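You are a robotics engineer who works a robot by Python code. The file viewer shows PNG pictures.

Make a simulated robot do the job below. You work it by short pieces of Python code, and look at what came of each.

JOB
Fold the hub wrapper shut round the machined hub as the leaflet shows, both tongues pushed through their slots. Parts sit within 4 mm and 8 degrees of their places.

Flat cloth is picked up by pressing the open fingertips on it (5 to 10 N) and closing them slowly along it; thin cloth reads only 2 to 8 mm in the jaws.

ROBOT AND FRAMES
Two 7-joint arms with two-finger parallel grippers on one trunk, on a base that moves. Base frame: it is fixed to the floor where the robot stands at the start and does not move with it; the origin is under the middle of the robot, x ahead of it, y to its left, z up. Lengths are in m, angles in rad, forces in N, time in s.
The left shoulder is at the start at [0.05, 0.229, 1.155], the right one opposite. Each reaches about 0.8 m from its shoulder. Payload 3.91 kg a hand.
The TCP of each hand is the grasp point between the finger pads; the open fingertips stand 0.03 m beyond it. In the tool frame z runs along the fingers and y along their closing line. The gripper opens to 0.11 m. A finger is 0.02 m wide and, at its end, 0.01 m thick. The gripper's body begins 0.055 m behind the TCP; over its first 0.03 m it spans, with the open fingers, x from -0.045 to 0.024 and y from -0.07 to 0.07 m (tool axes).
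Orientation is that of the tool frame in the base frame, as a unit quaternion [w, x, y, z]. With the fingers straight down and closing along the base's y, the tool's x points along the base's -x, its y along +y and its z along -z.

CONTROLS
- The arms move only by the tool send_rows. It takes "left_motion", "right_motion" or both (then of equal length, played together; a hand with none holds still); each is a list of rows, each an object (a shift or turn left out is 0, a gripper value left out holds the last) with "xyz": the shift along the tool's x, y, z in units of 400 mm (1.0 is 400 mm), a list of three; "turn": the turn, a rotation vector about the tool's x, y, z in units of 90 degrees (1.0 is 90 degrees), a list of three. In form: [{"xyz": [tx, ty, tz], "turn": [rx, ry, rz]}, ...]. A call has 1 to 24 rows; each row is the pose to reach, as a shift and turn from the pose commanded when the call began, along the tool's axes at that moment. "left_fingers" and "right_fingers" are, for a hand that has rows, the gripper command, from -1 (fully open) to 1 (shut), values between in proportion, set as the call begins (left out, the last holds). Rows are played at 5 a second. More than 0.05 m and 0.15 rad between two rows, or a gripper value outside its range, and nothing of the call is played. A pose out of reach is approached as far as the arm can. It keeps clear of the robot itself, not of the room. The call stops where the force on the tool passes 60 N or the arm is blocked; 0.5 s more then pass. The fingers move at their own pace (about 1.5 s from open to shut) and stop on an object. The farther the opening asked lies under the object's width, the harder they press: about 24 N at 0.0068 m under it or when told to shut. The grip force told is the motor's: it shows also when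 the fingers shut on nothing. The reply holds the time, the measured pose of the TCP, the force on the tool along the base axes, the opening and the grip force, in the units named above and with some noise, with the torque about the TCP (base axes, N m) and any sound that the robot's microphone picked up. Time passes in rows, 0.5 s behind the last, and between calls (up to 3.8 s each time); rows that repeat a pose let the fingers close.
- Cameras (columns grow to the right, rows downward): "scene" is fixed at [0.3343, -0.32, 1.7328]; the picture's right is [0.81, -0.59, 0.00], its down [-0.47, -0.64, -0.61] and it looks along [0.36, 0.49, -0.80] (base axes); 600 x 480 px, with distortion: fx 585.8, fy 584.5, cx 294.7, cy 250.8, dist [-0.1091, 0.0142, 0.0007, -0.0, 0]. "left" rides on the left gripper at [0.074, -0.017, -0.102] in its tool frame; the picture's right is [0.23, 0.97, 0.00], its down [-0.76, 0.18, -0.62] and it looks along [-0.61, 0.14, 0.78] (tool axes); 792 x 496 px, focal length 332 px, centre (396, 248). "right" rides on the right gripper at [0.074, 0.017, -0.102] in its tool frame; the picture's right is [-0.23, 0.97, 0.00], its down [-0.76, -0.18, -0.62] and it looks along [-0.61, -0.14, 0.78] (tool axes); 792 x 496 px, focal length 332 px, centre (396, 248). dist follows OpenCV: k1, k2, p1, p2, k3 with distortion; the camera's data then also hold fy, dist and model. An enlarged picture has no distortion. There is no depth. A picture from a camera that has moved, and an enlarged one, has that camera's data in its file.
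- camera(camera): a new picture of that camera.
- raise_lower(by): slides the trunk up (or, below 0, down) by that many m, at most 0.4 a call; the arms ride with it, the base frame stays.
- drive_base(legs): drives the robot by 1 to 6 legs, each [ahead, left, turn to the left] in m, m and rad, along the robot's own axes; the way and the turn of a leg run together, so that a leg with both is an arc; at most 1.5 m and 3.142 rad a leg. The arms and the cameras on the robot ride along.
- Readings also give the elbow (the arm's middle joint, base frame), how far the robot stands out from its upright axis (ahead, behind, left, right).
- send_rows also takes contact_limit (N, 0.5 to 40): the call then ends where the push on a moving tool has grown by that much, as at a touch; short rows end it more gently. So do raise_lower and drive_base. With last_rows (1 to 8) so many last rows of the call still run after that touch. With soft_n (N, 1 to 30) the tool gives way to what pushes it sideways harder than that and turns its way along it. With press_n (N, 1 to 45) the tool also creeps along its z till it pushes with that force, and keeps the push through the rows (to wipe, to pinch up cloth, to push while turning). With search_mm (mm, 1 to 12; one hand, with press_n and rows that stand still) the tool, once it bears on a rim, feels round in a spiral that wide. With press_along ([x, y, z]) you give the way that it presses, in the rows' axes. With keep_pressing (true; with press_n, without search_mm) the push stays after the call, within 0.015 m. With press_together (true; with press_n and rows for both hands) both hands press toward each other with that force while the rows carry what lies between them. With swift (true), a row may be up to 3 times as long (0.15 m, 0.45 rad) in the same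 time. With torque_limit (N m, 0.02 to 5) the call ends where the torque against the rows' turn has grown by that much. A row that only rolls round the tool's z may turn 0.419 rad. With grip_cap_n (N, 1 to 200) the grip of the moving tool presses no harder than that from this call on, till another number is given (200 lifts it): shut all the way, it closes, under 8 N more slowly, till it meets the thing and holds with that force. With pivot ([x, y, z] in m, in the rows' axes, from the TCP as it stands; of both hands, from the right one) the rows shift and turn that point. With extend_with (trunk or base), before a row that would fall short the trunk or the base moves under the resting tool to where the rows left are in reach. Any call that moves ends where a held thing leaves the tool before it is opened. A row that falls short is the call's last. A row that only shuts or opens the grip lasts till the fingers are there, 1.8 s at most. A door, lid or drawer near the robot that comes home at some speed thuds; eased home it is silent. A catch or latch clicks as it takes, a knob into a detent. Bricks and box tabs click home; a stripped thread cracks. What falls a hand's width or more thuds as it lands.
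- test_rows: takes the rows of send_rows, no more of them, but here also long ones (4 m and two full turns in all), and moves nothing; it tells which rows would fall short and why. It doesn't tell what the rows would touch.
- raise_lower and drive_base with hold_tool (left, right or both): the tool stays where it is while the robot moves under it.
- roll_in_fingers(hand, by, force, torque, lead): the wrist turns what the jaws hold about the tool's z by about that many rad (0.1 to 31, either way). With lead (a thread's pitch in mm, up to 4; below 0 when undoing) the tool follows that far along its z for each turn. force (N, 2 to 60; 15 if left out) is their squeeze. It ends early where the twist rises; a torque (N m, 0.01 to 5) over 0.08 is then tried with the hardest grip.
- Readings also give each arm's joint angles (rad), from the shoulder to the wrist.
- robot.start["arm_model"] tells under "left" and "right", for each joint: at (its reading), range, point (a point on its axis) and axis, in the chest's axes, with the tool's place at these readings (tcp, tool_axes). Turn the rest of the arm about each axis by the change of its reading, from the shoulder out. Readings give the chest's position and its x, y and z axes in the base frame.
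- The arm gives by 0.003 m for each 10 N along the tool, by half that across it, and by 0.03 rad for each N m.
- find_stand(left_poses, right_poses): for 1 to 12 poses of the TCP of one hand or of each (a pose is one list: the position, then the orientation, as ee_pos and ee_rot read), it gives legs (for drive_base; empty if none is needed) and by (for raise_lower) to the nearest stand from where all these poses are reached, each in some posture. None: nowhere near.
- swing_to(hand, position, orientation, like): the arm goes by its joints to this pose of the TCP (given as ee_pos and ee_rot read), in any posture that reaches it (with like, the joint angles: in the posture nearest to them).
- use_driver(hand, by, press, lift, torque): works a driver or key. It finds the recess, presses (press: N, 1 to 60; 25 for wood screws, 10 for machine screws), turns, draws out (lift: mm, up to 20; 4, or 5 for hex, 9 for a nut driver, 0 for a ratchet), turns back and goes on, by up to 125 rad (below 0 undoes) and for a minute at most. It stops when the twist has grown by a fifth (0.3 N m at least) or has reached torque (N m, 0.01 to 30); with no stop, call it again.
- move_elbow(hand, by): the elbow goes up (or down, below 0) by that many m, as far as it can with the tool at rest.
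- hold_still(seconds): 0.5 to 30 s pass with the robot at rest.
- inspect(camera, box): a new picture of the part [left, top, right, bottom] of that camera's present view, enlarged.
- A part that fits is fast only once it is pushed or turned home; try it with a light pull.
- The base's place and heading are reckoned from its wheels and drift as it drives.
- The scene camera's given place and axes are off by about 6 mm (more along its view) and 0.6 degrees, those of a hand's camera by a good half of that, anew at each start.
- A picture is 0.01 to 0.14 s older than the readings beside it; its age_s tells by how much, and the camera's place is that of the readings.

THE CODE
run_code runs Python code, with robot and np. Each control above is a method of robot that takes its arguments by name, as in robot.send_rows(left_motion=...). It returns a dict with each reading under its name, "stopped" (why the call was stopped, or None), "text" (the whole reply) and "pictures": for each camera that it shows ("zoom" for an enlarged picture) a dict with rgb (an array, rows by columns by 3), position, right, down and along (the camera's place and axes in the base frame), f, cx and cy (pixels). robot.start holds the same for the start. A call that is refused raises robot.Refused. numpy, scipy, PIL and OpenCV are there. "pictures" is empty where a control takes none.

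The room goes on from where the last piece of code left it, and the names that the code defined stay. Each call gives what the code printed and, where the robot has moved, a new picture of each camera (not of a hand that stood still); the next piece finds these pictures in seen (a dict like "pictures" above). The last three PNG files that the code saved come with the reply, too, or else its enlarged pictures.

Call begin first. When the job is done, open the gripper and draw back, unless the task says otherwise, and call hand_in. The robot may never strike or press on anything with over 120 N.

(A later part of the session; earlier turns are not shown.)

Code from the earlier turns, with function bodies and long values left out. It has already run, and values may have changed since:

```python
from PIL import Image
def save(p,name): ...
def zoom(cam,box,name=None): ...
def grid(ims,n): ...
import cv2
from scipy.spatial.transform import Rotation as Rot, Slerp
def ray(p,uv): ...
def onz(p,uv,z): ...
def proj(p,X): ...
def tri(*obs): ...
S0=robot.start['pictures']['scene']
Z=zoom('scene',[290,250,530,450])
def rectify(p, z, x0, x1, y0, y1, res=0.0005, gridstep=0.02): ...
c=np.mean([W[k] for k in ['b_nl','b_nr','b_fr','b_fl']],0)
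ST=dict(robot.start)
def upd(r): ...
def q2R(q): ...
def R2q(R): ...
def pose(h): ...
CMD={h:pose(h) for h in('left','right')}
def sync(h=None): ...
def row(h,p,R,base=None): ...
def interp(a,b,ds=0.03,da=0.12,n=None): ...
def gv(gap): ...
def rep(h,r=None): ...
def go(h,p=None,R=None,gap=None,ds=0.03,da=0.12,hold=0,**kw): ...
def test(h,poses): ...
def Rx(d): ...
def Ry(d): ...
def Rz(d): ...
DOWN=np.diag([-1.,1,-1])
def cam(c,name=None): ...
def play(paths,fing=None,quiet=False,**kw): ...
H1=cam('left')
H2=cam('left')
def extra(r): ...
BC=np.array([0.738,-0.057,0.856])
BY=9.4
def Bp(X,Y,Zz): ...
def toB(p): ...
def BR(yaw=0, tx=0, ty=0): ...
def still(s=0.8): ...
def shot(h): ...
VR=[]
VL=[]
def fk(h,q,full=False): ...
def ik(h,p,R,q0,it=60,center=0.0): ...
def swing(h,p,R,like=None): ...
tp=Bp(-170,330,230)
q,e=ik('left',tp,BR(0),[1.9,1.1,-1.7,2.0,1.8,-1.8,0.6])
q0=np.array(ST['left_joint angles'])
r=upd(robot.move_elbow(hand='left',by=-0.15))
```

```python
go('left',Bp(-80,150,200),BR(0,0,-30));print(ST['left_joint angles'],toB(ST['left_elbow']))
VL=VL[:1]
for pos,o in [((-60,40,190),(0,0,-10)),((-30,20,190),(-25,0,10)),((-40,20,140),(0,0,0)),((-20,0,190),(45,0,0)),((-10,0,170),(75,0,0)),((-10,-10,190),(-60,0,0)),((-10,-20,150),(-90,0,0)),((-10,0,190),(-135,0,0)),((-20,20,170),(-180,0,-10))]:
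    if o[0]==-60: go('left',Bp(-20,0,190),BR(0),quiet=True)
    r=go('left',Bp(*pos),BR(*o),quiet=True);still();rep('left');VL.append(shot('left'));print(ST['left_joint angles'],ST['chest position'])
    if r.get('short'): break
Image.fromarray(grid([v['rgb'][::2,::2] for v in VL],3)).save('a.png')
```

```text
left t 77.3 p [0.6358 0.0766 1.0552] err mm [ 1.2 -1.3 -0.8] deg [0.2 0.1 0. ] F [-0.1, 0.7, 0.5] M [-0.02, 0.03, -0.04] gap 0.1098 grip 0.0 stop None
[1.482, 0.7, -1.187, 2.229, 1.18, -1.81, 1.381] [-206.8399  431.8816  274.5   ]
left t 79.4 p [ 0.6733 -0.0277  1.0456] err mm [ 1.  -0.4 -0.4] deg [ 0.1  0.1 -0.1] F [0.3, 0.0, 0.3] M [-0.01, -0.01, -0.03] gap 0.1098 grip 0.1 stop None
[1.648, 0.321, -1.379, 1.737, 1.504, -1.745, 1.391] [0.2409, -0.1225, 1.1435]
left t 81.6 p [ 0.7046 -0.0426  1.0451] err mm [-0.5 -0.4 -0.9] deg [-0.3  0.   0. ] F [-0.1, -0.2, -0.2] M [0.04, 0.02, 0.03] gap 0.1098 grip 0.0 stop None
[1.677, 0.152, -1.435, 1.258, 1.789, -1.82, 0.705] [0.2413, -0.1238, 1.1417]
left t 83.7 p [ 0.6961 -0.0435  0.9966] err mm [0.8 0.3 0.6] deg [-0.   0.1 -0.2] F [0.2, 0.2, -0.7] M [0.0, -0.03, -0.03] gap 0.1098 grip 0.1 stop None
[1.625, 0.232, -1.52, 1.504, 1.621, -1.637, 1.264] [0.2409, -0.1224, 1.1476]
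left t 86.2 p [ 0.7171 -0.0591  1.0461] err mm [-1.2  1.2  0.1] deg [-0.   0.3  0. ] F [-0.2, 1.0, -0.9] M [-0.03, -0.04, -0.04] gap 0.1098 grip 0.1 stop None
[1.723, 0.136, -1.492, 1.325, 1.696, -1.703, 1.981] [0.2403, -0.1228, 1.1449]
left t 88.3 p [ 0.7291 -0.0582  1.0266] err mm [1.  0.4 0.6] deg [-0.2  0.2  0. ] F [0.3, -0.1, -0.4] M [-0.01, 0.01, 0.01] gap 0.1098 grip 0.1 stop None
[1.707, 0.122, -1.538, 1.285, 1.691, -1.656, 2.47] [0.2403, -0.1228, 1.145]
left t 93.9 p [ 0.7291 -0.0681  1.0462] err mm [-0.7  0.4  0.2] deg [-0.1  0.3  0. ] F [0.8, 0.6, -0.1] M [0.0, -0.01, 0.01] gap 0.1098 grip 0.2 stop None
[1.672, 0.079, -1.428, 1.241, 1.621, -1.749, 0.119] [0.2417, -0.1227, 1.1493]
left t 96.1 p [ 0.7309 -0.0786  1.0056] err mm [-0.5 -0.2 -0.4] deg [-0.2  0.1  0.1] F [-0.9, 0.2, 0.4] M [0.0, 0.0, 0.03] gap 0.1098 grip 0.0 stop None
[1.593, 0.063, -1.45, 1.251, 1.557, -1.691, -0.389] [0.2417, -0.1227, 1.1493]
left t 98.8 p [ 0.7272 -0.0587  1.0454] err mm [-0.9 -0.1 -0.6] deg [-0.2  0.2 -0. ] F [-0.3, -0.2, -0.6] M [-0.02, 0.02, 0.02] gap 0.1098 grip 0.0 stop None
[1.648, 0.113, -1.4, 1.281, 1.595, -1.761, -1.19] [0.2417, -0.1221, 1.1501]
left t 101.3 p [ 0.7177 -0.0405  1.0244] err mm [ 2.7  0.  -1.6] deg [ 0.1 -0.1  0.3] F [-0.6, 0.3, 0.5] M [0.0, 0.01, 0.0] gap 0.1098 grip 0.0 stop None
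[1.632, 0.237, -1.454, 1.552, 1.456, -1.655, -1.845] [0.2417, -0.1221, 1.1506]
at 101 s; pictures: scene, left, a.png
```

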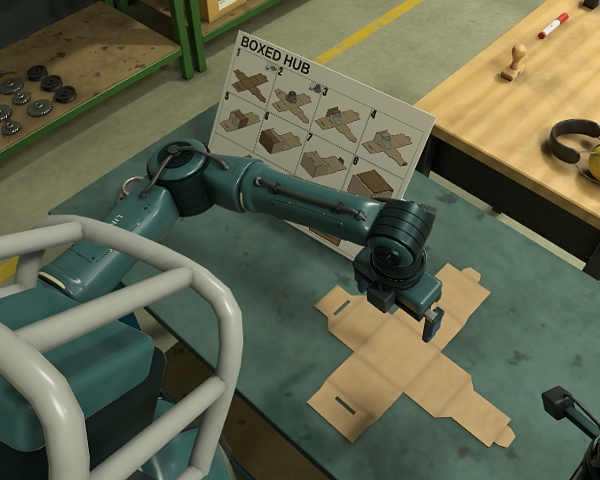

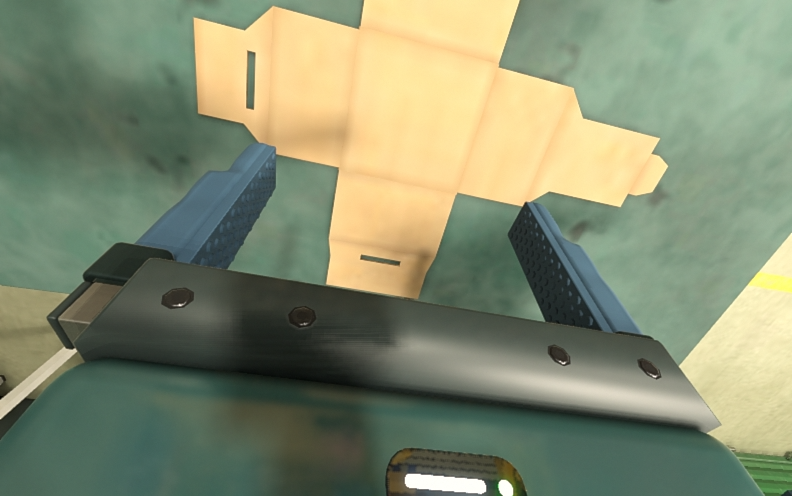

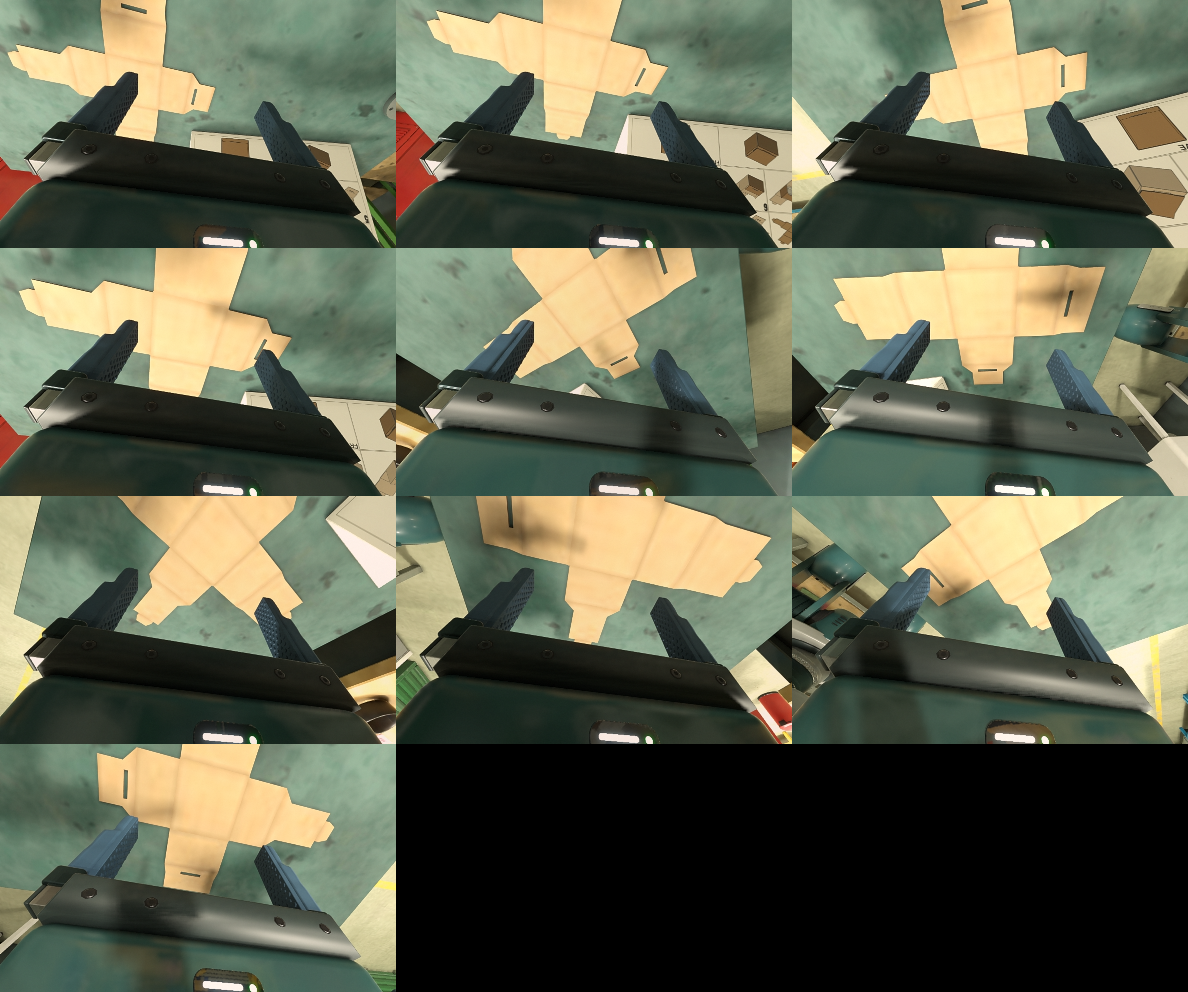

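```python
from scipy.optimize import least_squares
from scipy.ndimage import map_coordinates
D0=dict(bx=51,by=52.5,Lw=111.5,Lwx=50,Ln=130.5,Lx=31,Le=163.5,Ls0=122.7,Ls1=127.6,Lsx=20.3,
 Rw=114.8,Rn=132.5,Re=205.3,tx=18.6,Rt1=213.2,Rt2=226,ttx=11.8,
 Nw=119.4,Nn=137,Ny=48,Ne=170.2,Ns0=129.7,Ns1=135,Fw=121.5,Fn=139,Fe=212,Ft1=221,Ft2=233.5)
DK=list(D0)
def model_edges(d):
    E=[]
    def sx(a,b): # mirrored in X
        E.append((a,b));E.append(((-b[0],b[1]),(-a[0],a[1])))
    def sy(a,b):
        E.append((a,b));E.append(((b[0],-b[1]),(a[0],-a[1])))
    # counter-clockwise edges (inside on the left)
    sx((d['bx'],d['by']+3),(d['Lwx'],d['Lw']));sx((d['Lwx'],d['Lw']),(d['Lx'],d['Ln']));sx((d['Lx'],d['Ln']),(d['Lx'],d['Le']));E.append(((d['Lx'],d['Le']),(-d['Lx'],d['Le'])))
    E.append(((d['Lsx'],d['Ls0']),(-d['Lsx'],d['Ls0'])));E.append(((-d['Lsx'],d['Ls1']),(d['Lsx'],d['Ls1'])));sx((d['Lsx'],d['Ls1']),(d['Lsx'],d['Ls0']))
    sx((d['Lwx'],-d['Rw']),(d['bx'],-d['by']-3));sx((d['Lx'],-d['Rn']),(d['Lwx'],-d['Rw']));sx((d['Lx'],-d['Re']),(d['Lx'],-d['Rn']));sx((d['tx'],-d['Re']),(d['Lx'],-d['Re']))
    sx((d['tx'],-d['Rt1']),(d['tx'],-d['Re']));sx((d['ttx'],-d['Rt2']),(d['tx'],-d['Rt1']));E.append(((-d['ttx'],-d['Rt2']),(d['ttx'],-d['Rt2'])))
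    sy((-d['bx']-3,d['by']),(-d['Nw'],d['by']));sy((-d['Nw'],d['by']),(-d['Nn'],d['Ny']));sy((-d['Nn'],d['Ny']),(-d['Ne'],d['Ny']));E.append(((-d['Ne'],d['Ny']),(-d['Ne'],-d['Ny'])))
    E.append(((-d['Ns0'],d['Lsx']),(-d['Ns0'],-d['Lsx'])));E.append(((-d['Ns1'],-d['Lsx']),(-d['Ns1'],d['Lsx'])))
    sy((d['Fw'],d['by']),(d['bx']+3,d['by']));sy((d['Fn'],d['Ny']),(d['Fw'],d['by']));sy((d['Fe'],d['Ny']),(d['Fn'],d['Ny']));sy((d['Fe'],d['tx']),(d['Fe'],d['Ny']))
    sy((d['Ft1'],d['tx']),(d['Fe'],d['tx']));sy((d['Ft2'],d['ttx']),(d['Ft1'],d['tx']));E.append(((d['Ft2'],-d['ttx']),(d['Ft2'],d['ttx'])))
    return np.array(E,float)
E0=model_edges(D0);SI=[];STt=[]
for i,(a,b) in enumerate(E0):
    L=np.linalg.norm(b-a);n=max(1,int(L/7))
    for t in (np.arange(n)+1)/(n+1): SI.append(i);STt.append(t)
SI=np.array(SI);STt=np.array(STt)
CAL={'left':np.zeros(6),'right':np.zeros(6),'scene':np.zeros(6)}
def corr(p,cal=None):
    cal=cal or CAL;k=p['cam'];x=cal[k];q=dict(p)
    Rc=np.stack([p['right'],p['down'],p['along']],1)
    Rc2=Rc@Rot.from_rotvec(x[3:]).as_matrix()
    q['position']=np.array(p['position'])+Rc@x[:3];q['right'],q['down'],q['along']=Rc2.T
    return q
Z['cam']='scene'
VIEWS=[Z]+VR[:3]+VR[4:]+VL
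def unpack(x):
    d=dict(zip(DK,x[4:4+len(DK)]));o=4+len(DK)
    cal={'left':x[o:o+6]*1e-3,'right':x[o+6:o+12]*1e-3,'scene':x[o+12:o+18]*1e-3}
    return x[:3]/1000,x[3],d,cal
def samples(x):
    c,yaw,d,cal=unpack(x);E=model_edges(d);a=E[SI,0];b=E[SI,1];P=a+(b-a)*STt[:,None];t=(b-a)/np.linalg.norm(b-a,axis=1)[:,None]
    f=lambda P:np.c_[P,np.zeros(len(P))]@Rz(yaw).T/1000+c
    return f(P),f(P+t),f(P+np.c_[t[:,1],-t[:,0]]),cal
def detect(x,w):
    P,Pt,Pn,cal=samples(x);obs=[]
    for v in VIEWS:
        q=corr(v,cal);u=proj(q,P);ut=proj(q,Pt)-u;un=proj(q,Pn)-u
        n=np.c_[ut[:,1],-ut[:,0]];n/=np.linalg.norm(n,axis=1)[:,None];n*=np.sign((n*un).sum(1))[:,None]
        s=np.arange(-w,w+.01,.25);U=u[:,None,:]+s[None,:,None]*n[:,None,:]
        im=v['rgb'].astype(float);H,Wd=im.shape[:2]
        Rr=map_coordinates(im[...,0],[U[...,1],U[...,0]],order=1);G=map_coordinates(im[...,1],[U[...,1],U[...,0]],order=1);Bb=map_coordinates(im[...,2],[U[...,1],U[...,0]],order=1)
        g=-(Rr[:,4:]-Rr[:,:-4]);idx=[];pt=[];nn=[]
        for i in range(len(u)):
            if not(w+2<u[i,0]<Wd-w-2 and w+2<u[i,1]<H-w-2): continue
            k=np.argmax(g[i]*np.exp(-(s[2:-2]/(1.2*w))**2))+2
            if k<8 or k>len(s)-9: continue
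            a,b=k-8,k+8
            if Rr[i,a]-G[i,a]<15 or G[i,b]-Rr[i,b]<3 or Bb[i,b]>G[i,b]-2 or Rr[i,a]-Rr[i,b]<40: continue
            gg=np.maximum(g[i,k-2-5:k-2+6],0)**2;so=(gg*s[k-5:k+6]).sum()/gg.sum()
            idx.append(i);pt.append(u[i]+so*n[i]);nn.append(n[i])
        obs.append((np.array(idx,int),np.array(pt).reshape(-1,2),np.array(nn).reshape(-1,2)))
    return obs
def res(x,obs,wd):
    P,_,_,cal=samples(x);r=[]
    for v,(i,pt,n) in zip(VIEWS,obs):
        if len(i): r.append(((np.atleast_2d(proj(corr(v,cal),P[i]))-pt)*n).sum(1))
    o=4+len(DK)
    r.append((x[4:o]-np.array([D0[k] for k in DK]))*wd)
    r.append(x[o:]/np.array([3,3,3,6,6,6]*2+[8,8,12,12,12,12]))
    return np.concatenate(r)
x=np.r_[BC*1000,BY,[D0[k] for k in DK],np.zeros(18)]
x[4+len(DK)+12:4+len(DK)+15]=np.stack([Z['right'],Z['down'],Z['along']])@(BC-c)*1000
for w,wd in[(12,10),(8,5),(5,1),(4,.5),(4,.5)]:
    obs=detect(x,w);s=least_squares(res,x,args=(obs,wd),loss='soft_l1',f_scale=0.7);x=s.x
    print(w,[len(o[0]) for o in obs],np.median(np.abs(s.fun)),x[:4])
c_,yaw_,DIM,cal=unpack(x);print({k:round(v,1) for k,v in DIM.items()});print({k:v*1000 for k,v in cal.items()})
```

```text
12 [213, 141, 124, 133, 120, 102, 102, 114, 72, 109, 64, 126, 119, 82, 53, 105, 130, 83, 100, 78, 139] 0.5491745705385529 [739.5458 -49.7514 863.0434   9.9455]
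8 [214, 146, 128, 144, 122, 112, 131, 114, 86, 153, 91, 140, 160, 116, 93, 121, 133, 119, 122, 74, 143] 0.48954981938848474 [739.3802 -49.7672 863.8092  10.0166]
5 [215, 147, 128, 146, 122, 112, 130, 115, 87, 152, 91, 139, 159, 119, 96, 125, 120, 119, 121, 80, 149] 0.46380560749084987 [739.2509 -49.8131 864.6967  10.0297]
4 [213, 148, 129, 146, 123, 113, 131, 114, 88, 154, 89, 140, 156, 117, 96, 126, 98, 119, 123, 80, 149] 0.44715606232401983 [739.2115 -49.7709 865.1984  10.0484]
4 [214, 148, 129, 145, 123, 113, 131, 114, 88, 153, 89, 141, 154, 119, 93, 126, 95, 118, 120, 77, 149] 0.43877643478319306 [739.2033 -49.7559 865.2891  10.0492]
{'bx': np.float64(49.2), 'by': np.float64(51.2), 'Lw': np.float64(109.3), 'Lwx': np.float64(49.2), 'Ln': np.float64(127.7), 'Lx': np.float64(30.9), 'Le': np.float64(160.8), 'Ls0': np.float64(120.2), 'Ls1': np.float64(126.0), 'Lsx': np.float64(19.4), 'Rw': np.float64(112.9), 'Rn': np.float64(130.8), 'Re': np.float64(202.0), 'tx': np.float64(18.0), 'Rt1': np.float64(210.9), 'Rt2': np.float64(222.7), 'ttx': np.float64(11.7), 'Nw': np.float64(116.8), 'Nn': np.float64(134.1), 'Ny': np.float64(47.3), 'Ne': np.float64(167.3), 'Ns0': np.float64(126.7), 'Ns1': np.float64(132.4), 'Fw': np.float64(120.3), 'Fn': np.float64(137.9), 'Fe': np.float64(208.6), 'Ft1': np.float64(216.6), 'Ft2': np.float64(229.4)}
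{'left': array([-2.0179,  2.1694, -1.898 , -3.7671,  1.9485, -8.6289]), 'right': array([ 4.9887,  2.3189, -2.173 , -0.4818, -6.3971, -5.4595]), 'scene': array([  7.8877,  -2.4044,   6.7529,   2.3765, -11.1688,  -5.9358])}
at 101 s; pictures: none, as the robot has not moved
```

```python
XFIT=x.copy();CAL=cal;BC=np.array([0.7392,-0.0498,0.860]);BY=10.05
go('left',Bp(-100,100,90),BR(-90),gap=0.0,hold=5)
def touch(h,p_end,lim=2.0,ds=0.002,R=None):
    r=go(h,p_end,R,ds=ds,contact_limit=lim,quiet=True);r2=still(0.6)
    print(h,'touch' if r['stopped'] else 'NO touch',toB(pose(h)[0]),pose(h)[0],'F',ST[h+'_force'],ST[h+'_moment']);return r
go('left',Bp(-100,100,48));still();rep('left')
touch('left',Bp(-100,100,16))
go('left',Bp(-100,100,50),quiet=True);go('left',Bp(-20,20,48),quiet=True);still();rep('left')
touch('left',Bp(-20,20,16))
```

```text
left t 105.2 p [0.6236 0.0314 0.9515] err mm [0.3 0.2 1.5] deg [-0.1 -0.2 -0.1] F [-0.5, -1.2, -0.3] M [-0.01, 0.0, -0.01] gap 0.0 grip 18.3 stop None
left t 106.1 p [0.622  0.0291 0.9089] err mm [-1.3 -2.1  0.9] deg [-0.1 -0.2 -0.2] F [-0.7, 0.2, -1.3] M [-0.01, 0.0, -0.04] gap 0.0 grip 17.6 stop None
left t 106.9 p [0.6228 0.0292 0.9105] err mm [-0.5 -2.   2.5] deg [-0.1 -0.2 -0.2] F [0.1, 0.2, -0.7] M [0.0, 0.0, 0.01] gap 0.0 grip 17.7 stop None
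  >> stopped in row 12 (left hand): the force on the tool changed by as much as was asked; the commanded pose now lies on the row's line, as far along as the tool got
left touch [-100.0725  101.2165   30.6   ] [0.623  0.0324 0.8906] F [0.3, 0.6, -0.7] [0.01, -0.01, 0.01]
left t 112.9 p [ 0.7177 -0.0338  0.9059] err mm [ 1.7 -0.2 -2.1] deg [ 0.1  0.1 -0. ] F [-0.1, 0.6, 0.8] M [-0.02, 0.01, -0.03] gap 0.0 grip 17.7 stop None
  >> stopped in row 9 (left hand): the force on the tool changed by as much as was asked; the commanded pose now lies on the row's line, as far along as the tool got
left touch [-19.0162  18.1977  32.2   ] [ 0.7173 -0.0352  0.8922] F [-0.1, -0.4, 0.2] [-0.01, -0.02, 0.03]
at 116 s; pictures: scene, left
```

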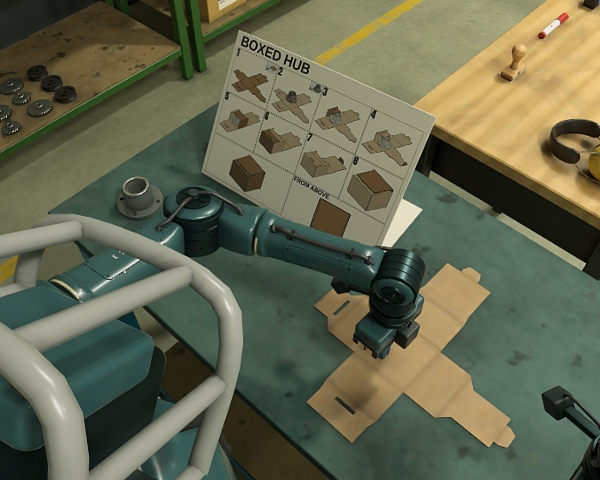

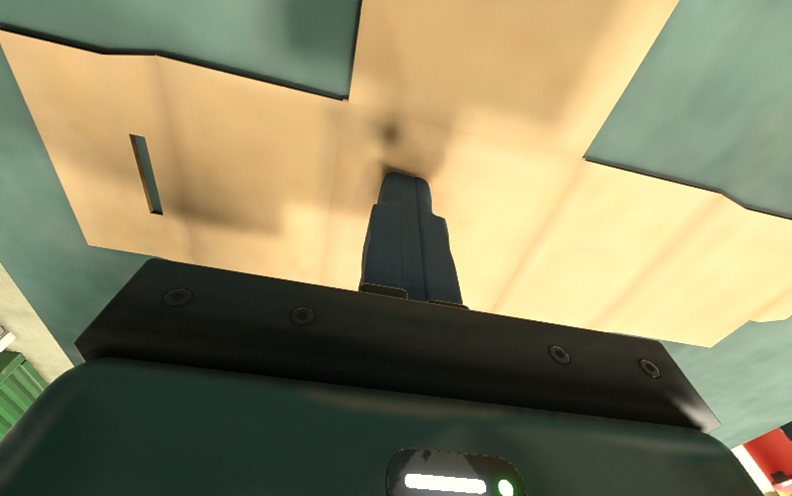

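```python
def probe(h,n=8,step=0.0007,fmax=6):
    out=[]
    for i in range(n):
        go(h,CMD[h][0]-[0,0,step],hold=2,quiet=True)
        out.append((round(pose(h)[0][2],4),ST[h+'_force'][2]))
        if ST[h+'_force'][2]>fmax: break
    print(out)
probe('left')
go('left',Bp(-20,20,50),quiet=True);go('left',Bp(-100,100,48),quiet=True);go('left',Bp(-100,100,32.5),ds=0.004,quiet=True)
probe('left',10)
go('left',Bp(-100,100,100),gap=0.11,hold=3)
```

```text
[(np.float64(0.8929), -0.3), (np.float64(0.893), 2.4), (np.float64(0.8929), 3.6), (np.float64(0.8929), 6.4)]
[(np.float64(0.8914), 0.5), (np.float64(0.8914), 0.1), (np.float64(0.8916), 0.5), (np.float64(0.8906), 0.0), (np.float64(0.8901), 0.3), (np.float64(0.8901), 1.7), (np.float64(0.8901), 5.3), (np.float64(0.8901), 7.3)]
left t 128.8 p [0.6234 0.0312 0.9595] err mm [ 0.1 -0.  -0.5] deg [ 0.  -0.2  0.2] F [-0.6, -1.1, -1.2] M [-0.03, 0.0, -0.01] gap 0.1099 grip 0.1 stop None
at 129 s; pictures: scene, left
```

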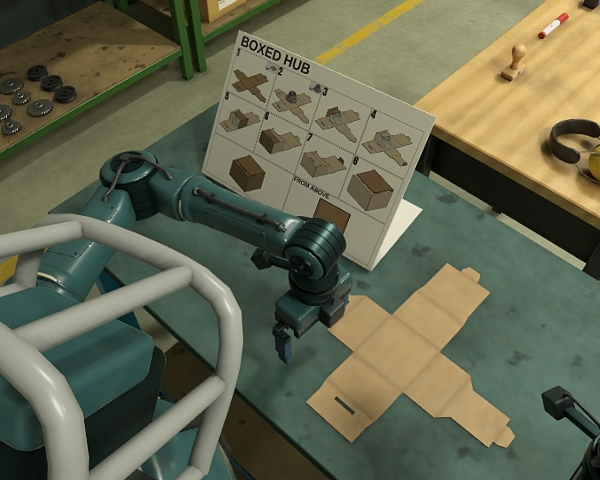

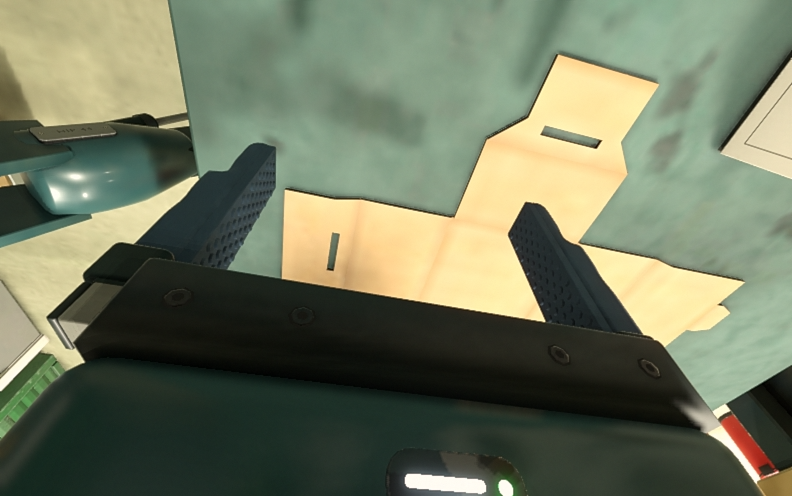

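```python
def res2(x,obs,wd): return np.r_[res(x,obs,wd),(x[2]-863)*50]
x=XFIT.copy();x[2]=863
for w,wd in[(6,1),(4,.5),(4,.5)]:
    obs=detect(x,w);s=least_squares(res2,x,args=(obs,wd),loss='soft_l1',f_scale=0.7);x=s.x
    print(w,np.median(np.abs(s.fun)),x[:4])
XFIT=x.copy()
c_,yaw_,DIM,CAL=unpack(x);print({k:float(round(v,1)) for k,v in DIM.items()});print({k:v*1000 for k,v in CAL.items()})
P,_,_,cal=samples(x)
print([round(float(np.median(np.abs(((np.atleast_2d(proj(corr(v,cal),P[i]))-pt)*n).sum(1)))),2) for v,(i,pt,n) in zip(VIEWS,obs)])
BC=np.array([c_[0],c_[1],0.860]);BY=yaw_
for p in(H1,H2): p['cam']='left'
for a,b in [((405,100),(366,16)),((385,157),(342,107)),((462,122),(451,52)),((426,156),(396,93))]:
    print(tri((corr(H1),a),(corr(H2),b)))
p=shot('left');im=p['rgb'].copy()
for a,b in model_edges(DIM):
    u=proj(corr(p),np.array([Bp(*a,3),Bp(*b,3)]));cv2.line(im,tuple(np.round(u[0]*16).astype(int)),tuple(np.round(u[1]*16).astype(int)),(255,0,0),1,cv2.LINE_AA,4)
Image.fromarray(im).save('a.png')
```

```text
6 0.46943821777042105 [739.3397 -49.8708 863.0033   9.9957]
4 0.45421686556733637 [739.3201 -49.8111 863.0042   9.9955]
4 0.4557423543583321 [739.3153 -49.8035 863.0045   9.9976]
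{'bx': 49.2, 'by': 51.2, 'Lw': 109.6, 'Lwx': 49.3, 'Ln': 127.8, 'Lx': 30.9, 'Le': 160.9, 'Ls0': 120.3, 'Ls1': 126.0, 'Lsx': 19.4, 'Rw': 112.9, 'Rn': 130.8, 'Re': 202.0, 'tx': 17.9, 'Rt1': 211.0, 'Rt2': 222.8, 'ttx': 11.7, 'Nw': 117.0, 'Nn': 134.4, 'Ny': 47.3, 'Ne': 167.4, 'Ns0': 126.9, 'Ns1': 132.5, 'Fw': 120.7, 'Fn': 137.9, 'Fe': 208.7, 'Ft1': 216.7, 'Ft2': 229.6}
{'left': array([-1.9592,  1.0118, -0.1637, -3.4947,  1.3633, -7.8153]), 'right': array([ 5.1328,  1.3872, -0.3475,  0.487 , -7.0328, -4.9325]), 'scene': array([  7.3482,  -1.2071,   8.0391,   2.4335, -10.4995,  -5.2907])}
[0.1, 0.17, 0.38, 0.48, 0.89, 0.49, 0.43, 0.64, 0.68, 0.76, 1.14, 0.36, 0.74, 0.58, 0.13, 0.47, 0.9, 0.53, 0.37, 0.84, 0.14]
(array([0.5218, 0.4765, 0.8737]), [0.0006, 0.0006])
(array([0.5716, 0.4792, 0.8808]), [0.0008, 0.0008])
(array([0.5186, 0.5292, 0.8726]), [0.0004, 0.0004])
(array([0.5432, 0.504 , 0.9152]), [0.0003, 0.0003])
at 129 s; pictures: a.png
```

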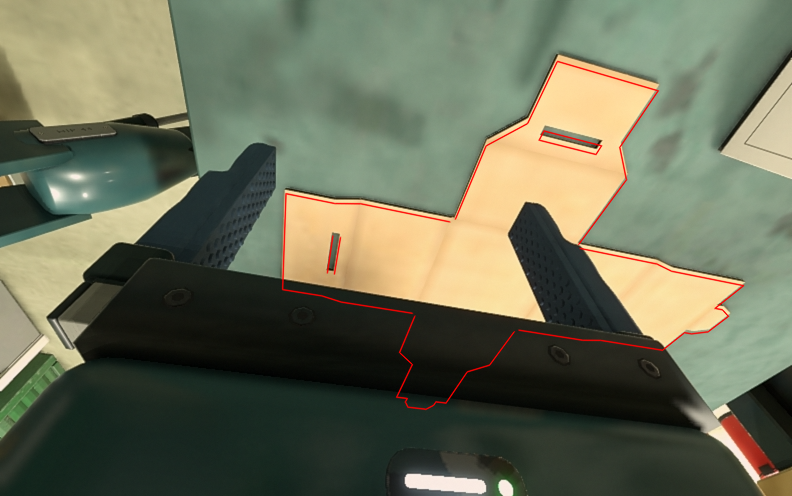

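```python
def fitview(v,w0=8):
    global VIEWS
    old=VIEWS;VIEWS=[v];x=XFIT.copy()
    for w in(w0,5,4):
        obs=detect(x,w)
        def f(y):
            xx=x.copy();xx[[0,1,3]]=y;P,_,_,cal=samples(xx);i,pt,n=obs[0]
            return ((proj(corr(v,cal),P[i])-pt)*n).sum(1)
        s=least_squares(f,x[[0,1,3]],loss='soft_l1',f_scale=0.5);x[[0,1,3]]=s.x
    VIEWS=old
    return np.round(np.r_[(np.r_[x[:2]-XFIT[:2],0]@Rz(BY))[:2],x[3]-XFIT[3]],2),round(float(np.median(np.abs(s.fun))),2),len(s.fun)
def szoom(box,name=None):
    p=dict(zoom('scene',box,name));p['cam']='scene';return p
Z2=szoom([290,250,530,450])
print('scene',fitview(Z2));print('now',fitview(p,12))
for v in VIEWS: print(v['cam'],fitview(v),np.round(toB(v['tp'])) if 'tp' in v else '')
still();p2=shot('left');print(fitview(p2,12));print(p['position'],p2['position'],p['tp'],p2['tp'],ST['robot x, y, heading'])
```

```text
scene (array([-0.78,  0.72, -0.01]), 0.12, 184)
now (array([-1.03,  3.18,  0.13]), 0.3, 92)
scene (array([-0., -0., -0.]), 0.11, 212) 
right (array([-0.06,  0.12, -0.06]), 0.12, 147) [-65. -87. 225.]
right (array([-0.02,  0.94, -0.08]), 0.09, 128) [ -5. -45. 196.]
right (array([ 0.24,  0.9 , -0.03]), 0.11, 148) [  -5. -106.  196.]
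right (array([ 1.2 ,  0.04, -0.08]), 0.16, 124) [-40. -26. 147.]
right (array([-0.52,  0.3 , -0.  ]), 0.11, 112) [-20. -66. 177.]
right (array([-0.52,  0.27, -0.02]), 0.09, 130) [-20. -26. 186.]
right (array([-0.17, -0.98, -0.  ]), 0.09, 115) [ -1. -18. 165.]
right (array([-0.65, -0.08, -0.07]), 0.13, 88) [ 10. -37. 187.]
right (array([ 0.59, -0.54,  0.05]), 0.15, 156) [-22. -47. 166.]
right (array([-0.55,  0.7 , -0.15]), 0.22, 91) [ -1. -87. 117.]
left (array([-0.58,  0.17,  0.03]), 0.21, 141) [-99. 115. 214.]
left (array([-0.71,  0.88,  0.02]), 0.12, 160) [-61.  33. 186.]
left (array([-0.83, -0.17,  0.06]), 0.21, 121) [-33.  13. 185.]
left (array([ 0.1 , -0.08,  0.06]), 0.11, 97) [-41.  14. 137.]
left (array([1.  , 0.08, 0.03]), 0.22, 126) [-23.  -5. 186.]
left (array([ 0.61, -1.97, -0.02]), 0.24, 133) [-12.  -6. 167.]
left (array([ 0.25, -0.59,  0.15]), 0.21, 118) [-13. -16. 186.]
left (array([ 0.06, -0.46, -0.02]), 0.13, 120) [-13. -27. 146.]
left (array([ 0.92, -0.66, -0.  ]), 0.1, 77) [-13.  -7. 185.]
left (array([-0.  ,  0.  ,  0.05]), 0.11, 147) [-20.  13. 164.]
(array([-1.04,  3.17,  0.13]), 0.3, 77)
[0.5918 0.1008 1.0602] [0.5918 0.1009 1.06  ] [0.6234 0.0312 0.9595] [0.6234 0.0313 0.9594] [0.2372, -0.1219, 0.176]
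at 130 s; pictures: scene, 146_zoom.png
```

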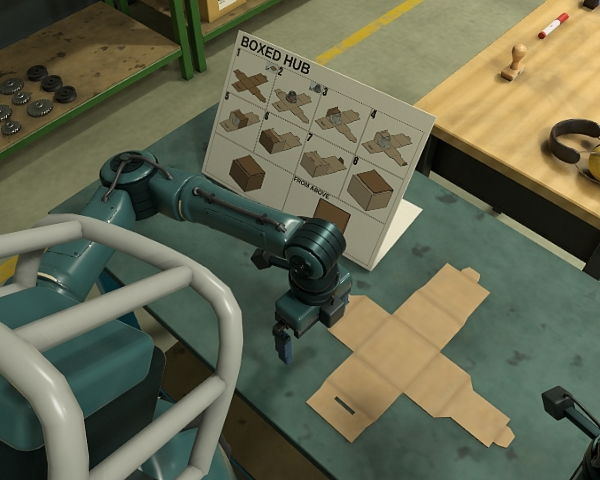

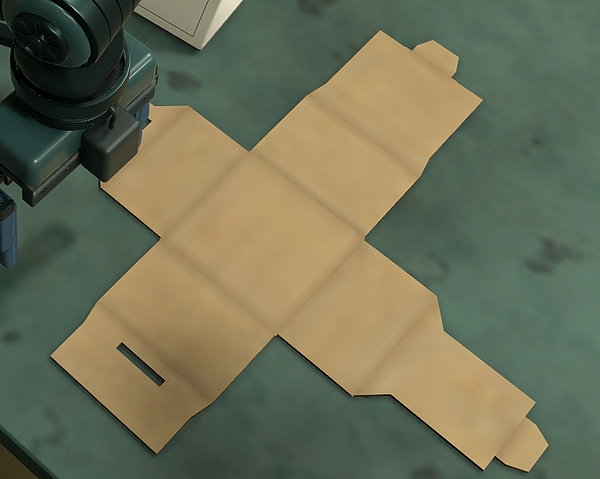

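```python
BC=Bp(-0.78,0.72,0);XFIT[:2]=BC[:2]*1000
# keep the scene camera tied to the box frame
def fine(h,p,R=None,tol=0.0006,n=3):
    R=CMD[h][1] if R is None else R
    for i in range(n):
        pm,Rm=pose(h);e=np.array(p)-pm;er=Rot.from_matrix(R@Rm.T).as_rotvec()
        if np.linalg.norm(e)<tol and np.linalg.norm(er)<0.008: break
        go(h,CMD[h][0]+0.7*e,Rot.from_rotvec(0.7*er).as_matrix()@CMD[h][1],hold=2,quiet=True)
    pm,Rm=pose(h);print(h,'at',toB(pm),'err',np.round((pm-p)*1000,1),np.round(np.degrees(Rot.from_matrix(Rm@R.T).as_rotvec()),1))
def draw(im,p,pts,col=(255,0,0),close=False):
    u=np.atleast_2d(proj(p,np.array(pts)))
    if len(u)==1: cv2.circle(im,tuple(np.round(u[0]*16).astype(int)),32,col,1,cv2.LINE_AA,4);return
    cv2.polylines(im,[np.round(u*16).astype(np.int32)],close,col,1,cv2.LINE_AA,4)
def circ(c,r,n=48): return np.array([c+r*np.array([np.cos(a),np.sin(a),0]) for a in np.linspace(0,2*np.pi,n)])
def hzoom(h,box,name=None):
    p=dict(zoom(h,box,name));p['cam']=h;p['tp'],p['tR']=pose(h);return p
def drawfing(im,p,h,gap=None,col=(0,255,255)):
    tp,tR=pose(h);g=(ST[h+'_finger_gap'] if gap is None else gap)/2
    for s in(-1,1): draw(im,p,[tp+tR@np.array([a,s*g,b]) for a,b in[(-.01,-.02),(-.01,.03),(.01,.03),(.01,-.02)]],col)
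RH=Rz(3)@DOWN;HUB=np.array([0.544,0.504,0.86])
go('left',Bp(-100,250,160),BR(-30),quiet=True)
go('left',HUB+[0,0,0.11],RH,quiet=True);still();rep('left');print(ST['left_joint angles'])
p=hzoom('left',[220,0,580,260]);im=p['rgb'].copy();q=corr(p)
draw(im,q,circ(HUB+[0,0,.012],.046));draw(im,q,circ(HUB+[0,0,.055],.0245),(255,255,0));drawfing(im,q,'left')
Image.fromarray(im).save('a.png');H3=p
```

```text
left t 135.5 p [0.5406 0.5032 0.9739] err mm [-3.4 -0.8  3.9] deg [0.1 0.2 0.2] F [-0.2, -0.5, -0.2] M [-0.01, -0.01, 0.03] gap 0.1099 grip 0.1 stop None
[1.361, 1.456, -1.292, 1.424, 1.534, -1.641, -0.152]
at 135 s; pictures: scene, left, a.png
```

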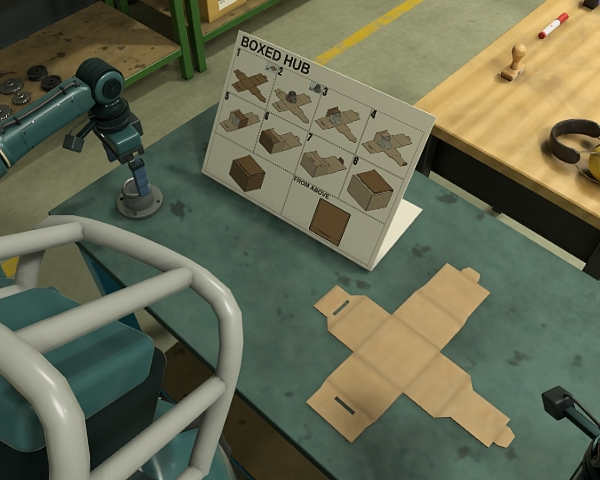

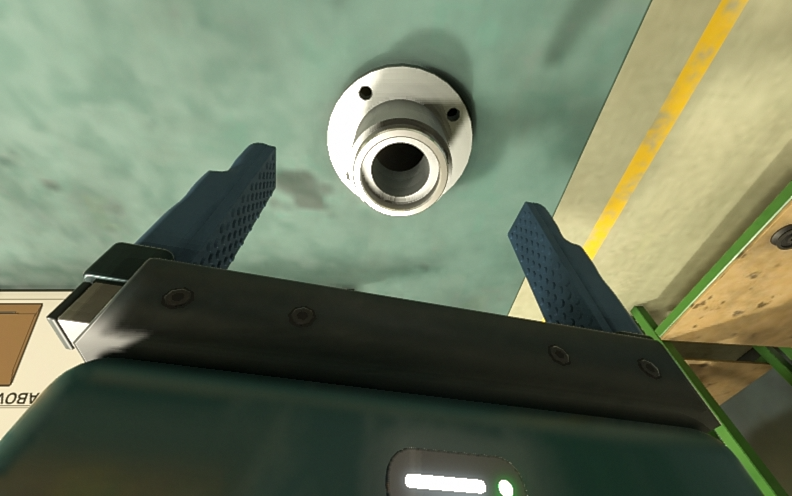

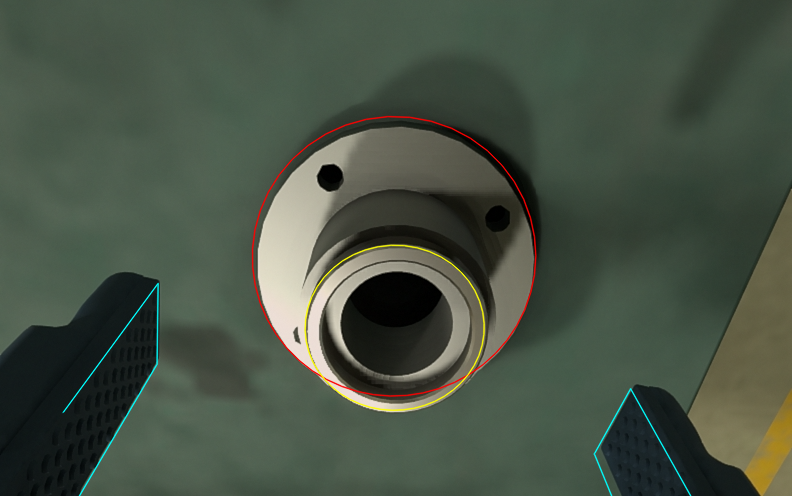

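```python
HUB=np.array([0.5452,0.5045,0.86])
go('left',HUB+[0,0,0.075],RH,ds=0.012,quiet=True)
go('left',HUB+[0,0,0.052],RH,ds=0.008,contact_limit=6,hold=2);fine('left',HUB+[0,0,0.052],RH)
go('left',gap=0.0,hold=9,grip_cap_n=200)
p=hzoom('left',[220,60,580,300]);im=p['rgb'].copy();q=corr(p)
draw(im,q,circ(HUB+[0,0,.012],.045));draw(im,q,circ(HUB+[0,0,.055],.0245),(255,255,0));drawfing(im,q,'left')
Image.fromarray(im).save('a.png');H4=p
```

```text
left t 138.0 p [0.5424 0.5056 0.9133] err mm [-2.8  1.1  1.3] deg [0.1 0.2 0.2] F [-0.2, -0.3, 0.2] M [0.0, 0.05, -0.01] gap 0.1099 grip 0.0 stop None
left at [-93.966  579.9494  52.3   ] err [0.  1.1 0.3] [-0.1 -0.2 -0.3]
left t 143.1 p [0.5453 0.5058 0.9125] err mm [-2.8  1.2  1.6] deg [-0.   0.3  0.1] F [-0.4, -0.2, 0.1] M [0.03, 0.0, 0.04] gap 0.0578 grip 24.2 stop None
at 143 s; pictures: scene, left, a.png
```

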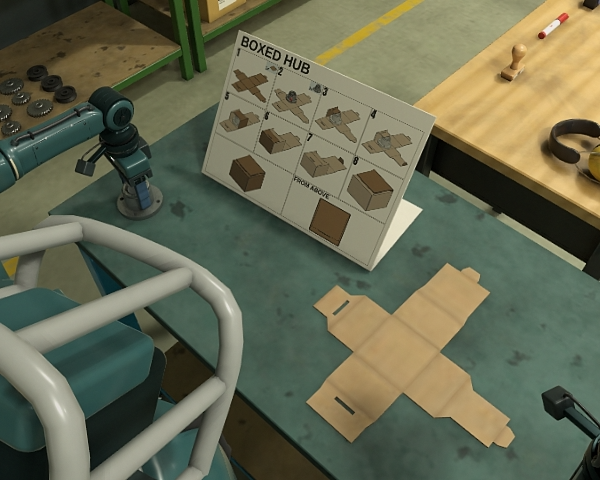

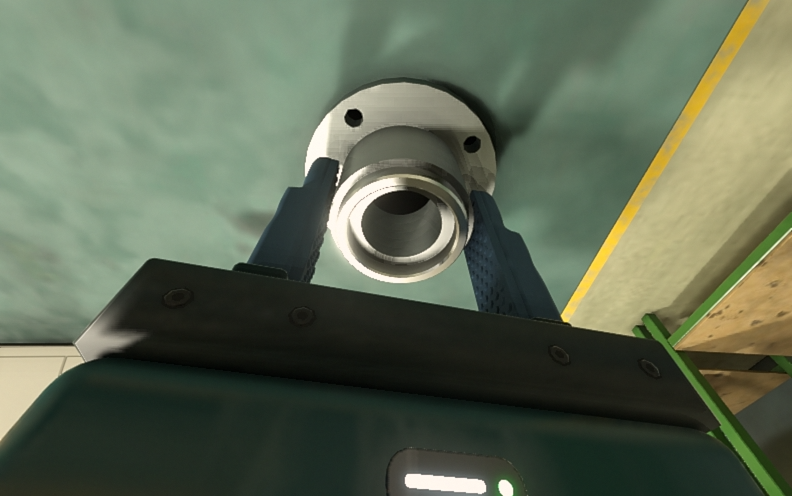

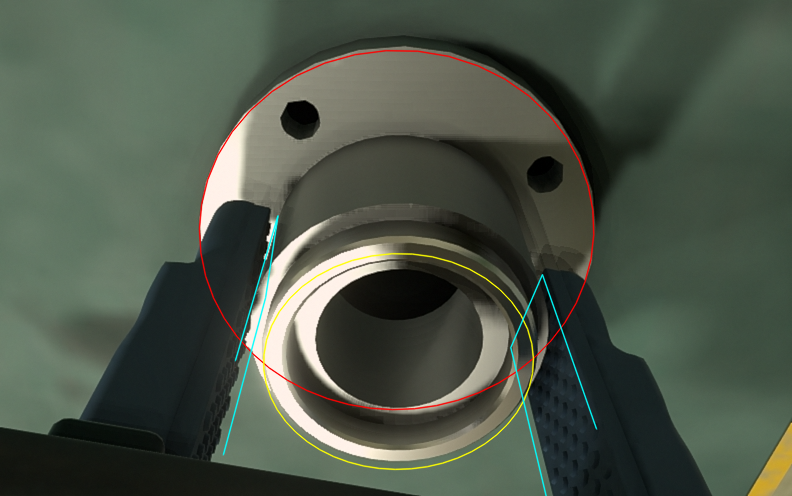

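```python
go('left',CMD['left'][0]+[0,0,0.03],ds=0.005,hold=3)
go('left',CMD['left'][0]+[0,0,0.05],ds=0.015);still();rep('left')
go('left',Bp(-90,250,135),BR(0),ds=0.02,quiet=True)
go('left',Bp(-30,60,120),BR(0),ds=0.02,quiet=True)
go('left',Bp(0,0,75),BR(0),ds=0.012,quiet=True);fine('left',Bp(0,0,75),BR(0));still();rep('left')
p=shot('left');print(fitview(p,12));H5=p
p=hzoom('left',[220,60,580,300]);im=p['rgb'].copy();q=corr(p);tp,tR=pose('left')
draw(im,q,circ(tp+[0,0,-.0525+.012],.045));draw(im,q,circ(tp+[0,0,-.0525+.052],.0245),(255,255,0));drawfing(im,q,'left')
Image.fromarray(im).save('a.png');H6=p
```

```text
left t 145.9 p [0.546  0.5034 0.9419] err mm [-2.1 -1.2  1. ] deg [-0.1  0.4  0.1] F [-0.2, -0.9, -7.8] M [-0.03, 0.01, -0.01] gap 0.0578 grip 24.2 stop None
left t 147.1 p [0.5449 0.5054 0.9927] err mm [-3.2  0.8  1.8] deg [-0.   0.4  0.1] F [0.5, 0.2, -8.3] M [0.02, 0.0, 0.0] gap 0.0578 grip 24.0 stop None
left t 147.9 p [0.5436 0.5045 0.9928] err mm [-4.5 -0.1  1.9] deg [-0.1  0.4  0.1] F [-0.4, -0.7, -7.7] M [-0.01, 0.05, 0.01] gap 0.0578 grip 24.1 stop None
left at [-0.3701  0.9079 73.6   ] err [-0.5  0.8 -1.4] [ 0.  -0.6 -0. ]
left t 159.0 p [ 0.7379 -0.0484  0.9338] err mm [ 0.4 -0.4  1. ] deg [ 0.  -0.1  0.2] F [0.5, 0.2, -8.0] M [-0.02, 0.01, 0.0] gap 0.0578 grip 24.1 stop None
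(array([-0.63, -1.46, -0.03]), 0.46, 47)
at 159 s; pictures: scene, left, a.png
```

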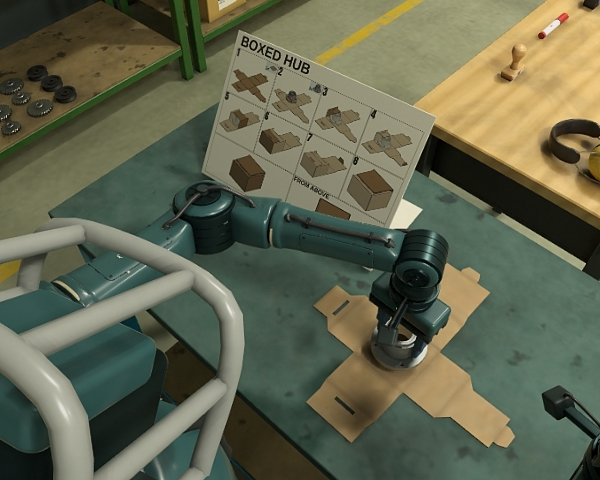

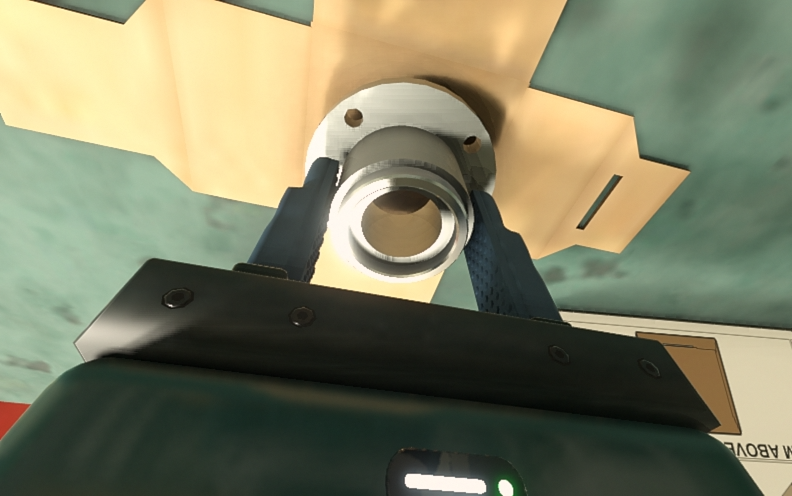

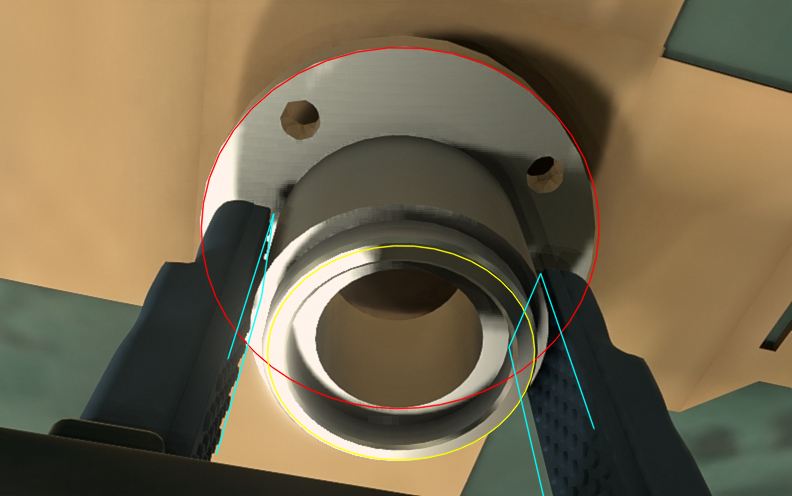

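```python
T=Bp(-0.6,-1.0,60)
go('left',CMD['left'][0]+(T-pose('left')[0]),ds=0.004,hold=2);still();fine('left',T,BR(0));still();rep('left')
p=shot('left');print(fitview(p,12))
# leaflet corners
S0['cam']='scene';sc=corr(S0)
a=onz(sc,(202,172),0.86);b=onz(sc,(370,270),0.86);print(toB(a),toB(b),toB(onz(sc,(422,209),0.86)))
e=(a-b)/np.linalg.norm(a-b)
for uv,P0 in(((436,116),b),((240,30),a)):
    o,d=ray(sc,uv);t=((P0-o)@e)/(d@e);print(toB(o+t*d))
print(np.round([toB(x) for x in fk('left',ST['left_joint angles'],True)[2]]))
```

```text
left t 160.3 p [ 0.7364 -0.0487  0.92  ] err mm [-1.2  1.3  1. ] deg [ 0.  -0.1  0.2] F [0.5, 0.4, -8.6] M [0.01, 0.04, 0.0] gap 0.0578 grip 24.5 stop None
left at [-0.5668 -0.7837 59.5   ] err [-0.   0.2 -0.5] [-0.   0.3  0.1]
left t 163.3 p [ 0.7379 -0.0502  0.9195] err mm [0.1 0.6 1.3] deg [0.1 0.2 0.4] F [-0.5, 0.0, -8.0] M [-0.03, 0.01, 0.02] gap 0.0578 grip 24.2 stop None
(array([-1.1 , -0.19,  0.03]), 0.32, 56)
[ 48.3251 553.2619   0.    ] [ 98.6998 139.7375   0.    ] [284.9662 161.0139   0.    ]
[248.4602 157.981  258.4963]
[198.4781 571.5533 258.1814]
[[-452.  180.  287.]
 [-451.  244.  287.]
 [-360.  256.  274.]
 [-145.  265.  243.]
 [ -86.  186.  243.]
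 [   0.    1.  249.]
 [   0.    1.  194.]]
at 163 s; pictures: scene, left
```

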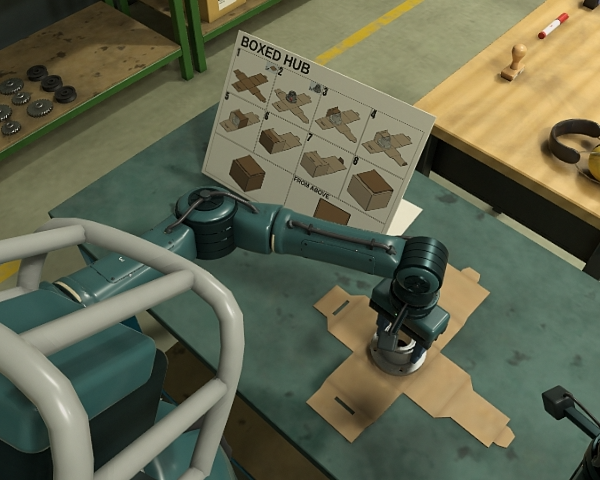

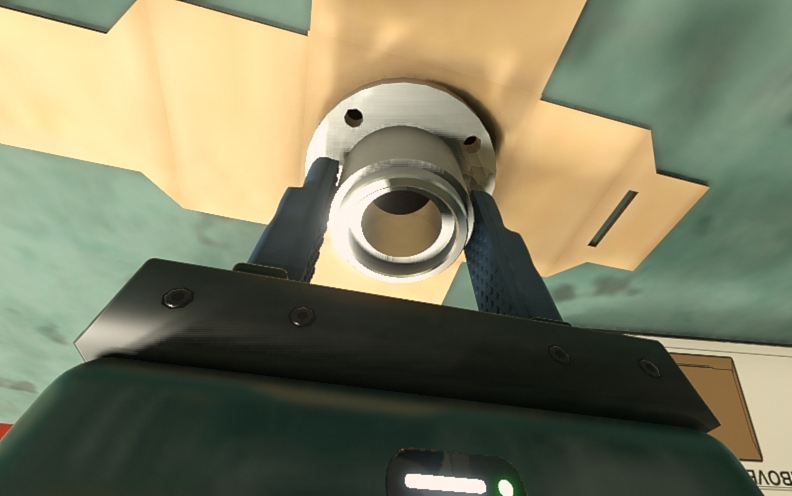

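```python
for i in range(10):
    go('left',CMD['left'][0]-[0,0,0.001],hold=2,quiet=True);print(toB(pose('left')[0]),ST['left_force'])
    if ST['left_force'][2]>-2: break
go('left',gap=0.09,hold=6)
go('left',CMD['left'][0]+[0,0,0.07],ds=0.012);still()
p=shot('left');print(fitview(p,12));q=corr(p);im=p['rgb'].copy()
draw(im,q,circ(Bp(0,0,15),.045));draw(im,q,circ(Bp(0,0,55),.0245),(255,0,255));Image.fromarray(im).save('a.png');H7=p
```

```text
[-1.7252 -1.5949 57.5   ] [0.1, 0.5, -7.4]
[-1.5749  0.4095 57.1   ] [0.2, 0.1, -7.8]
[-2.4089 -0.8651 56.8   ] [-0.5, -0.2, -7.6]
[ 0.2154 -1.5308 56.2   ] [-0.5, 0.3, -7.2]
[-0.2249 -1.1486 56.    ] [0.2, -0.9, -6.2]
[-0.2423 -1.2471 55.9   ] [-1.0, 0.0, -3.0]
[-0.2423 -1.2471 55.9   ] [-2.3, 0.2, -0.6]
left t 171.2 p [ 0.7384 -0.0505  0.9159] err mm [0.6 0.3 4.7] deg [0.2 0.1 0.4] F [-0.8, -0.4, -0.5] M [-0.02, 0.01, 0.0] gap 0.0896 grip 0.1 stop None
left t 173.5 p [ 0.7382 -0.0501  0.9802] err mm [ 0.4  0.7 -1. ] deg [0.2 0.1 0.4] F [0.4, 0.6, 0.2] M [-0.01, 0.02, 0.0] gap 0.0896 grip 0.1 stop None
(array([-0.28, -0.  , -0.01]), 0.15, 99)
at 174 s; pictures: scene, left, a.png
```

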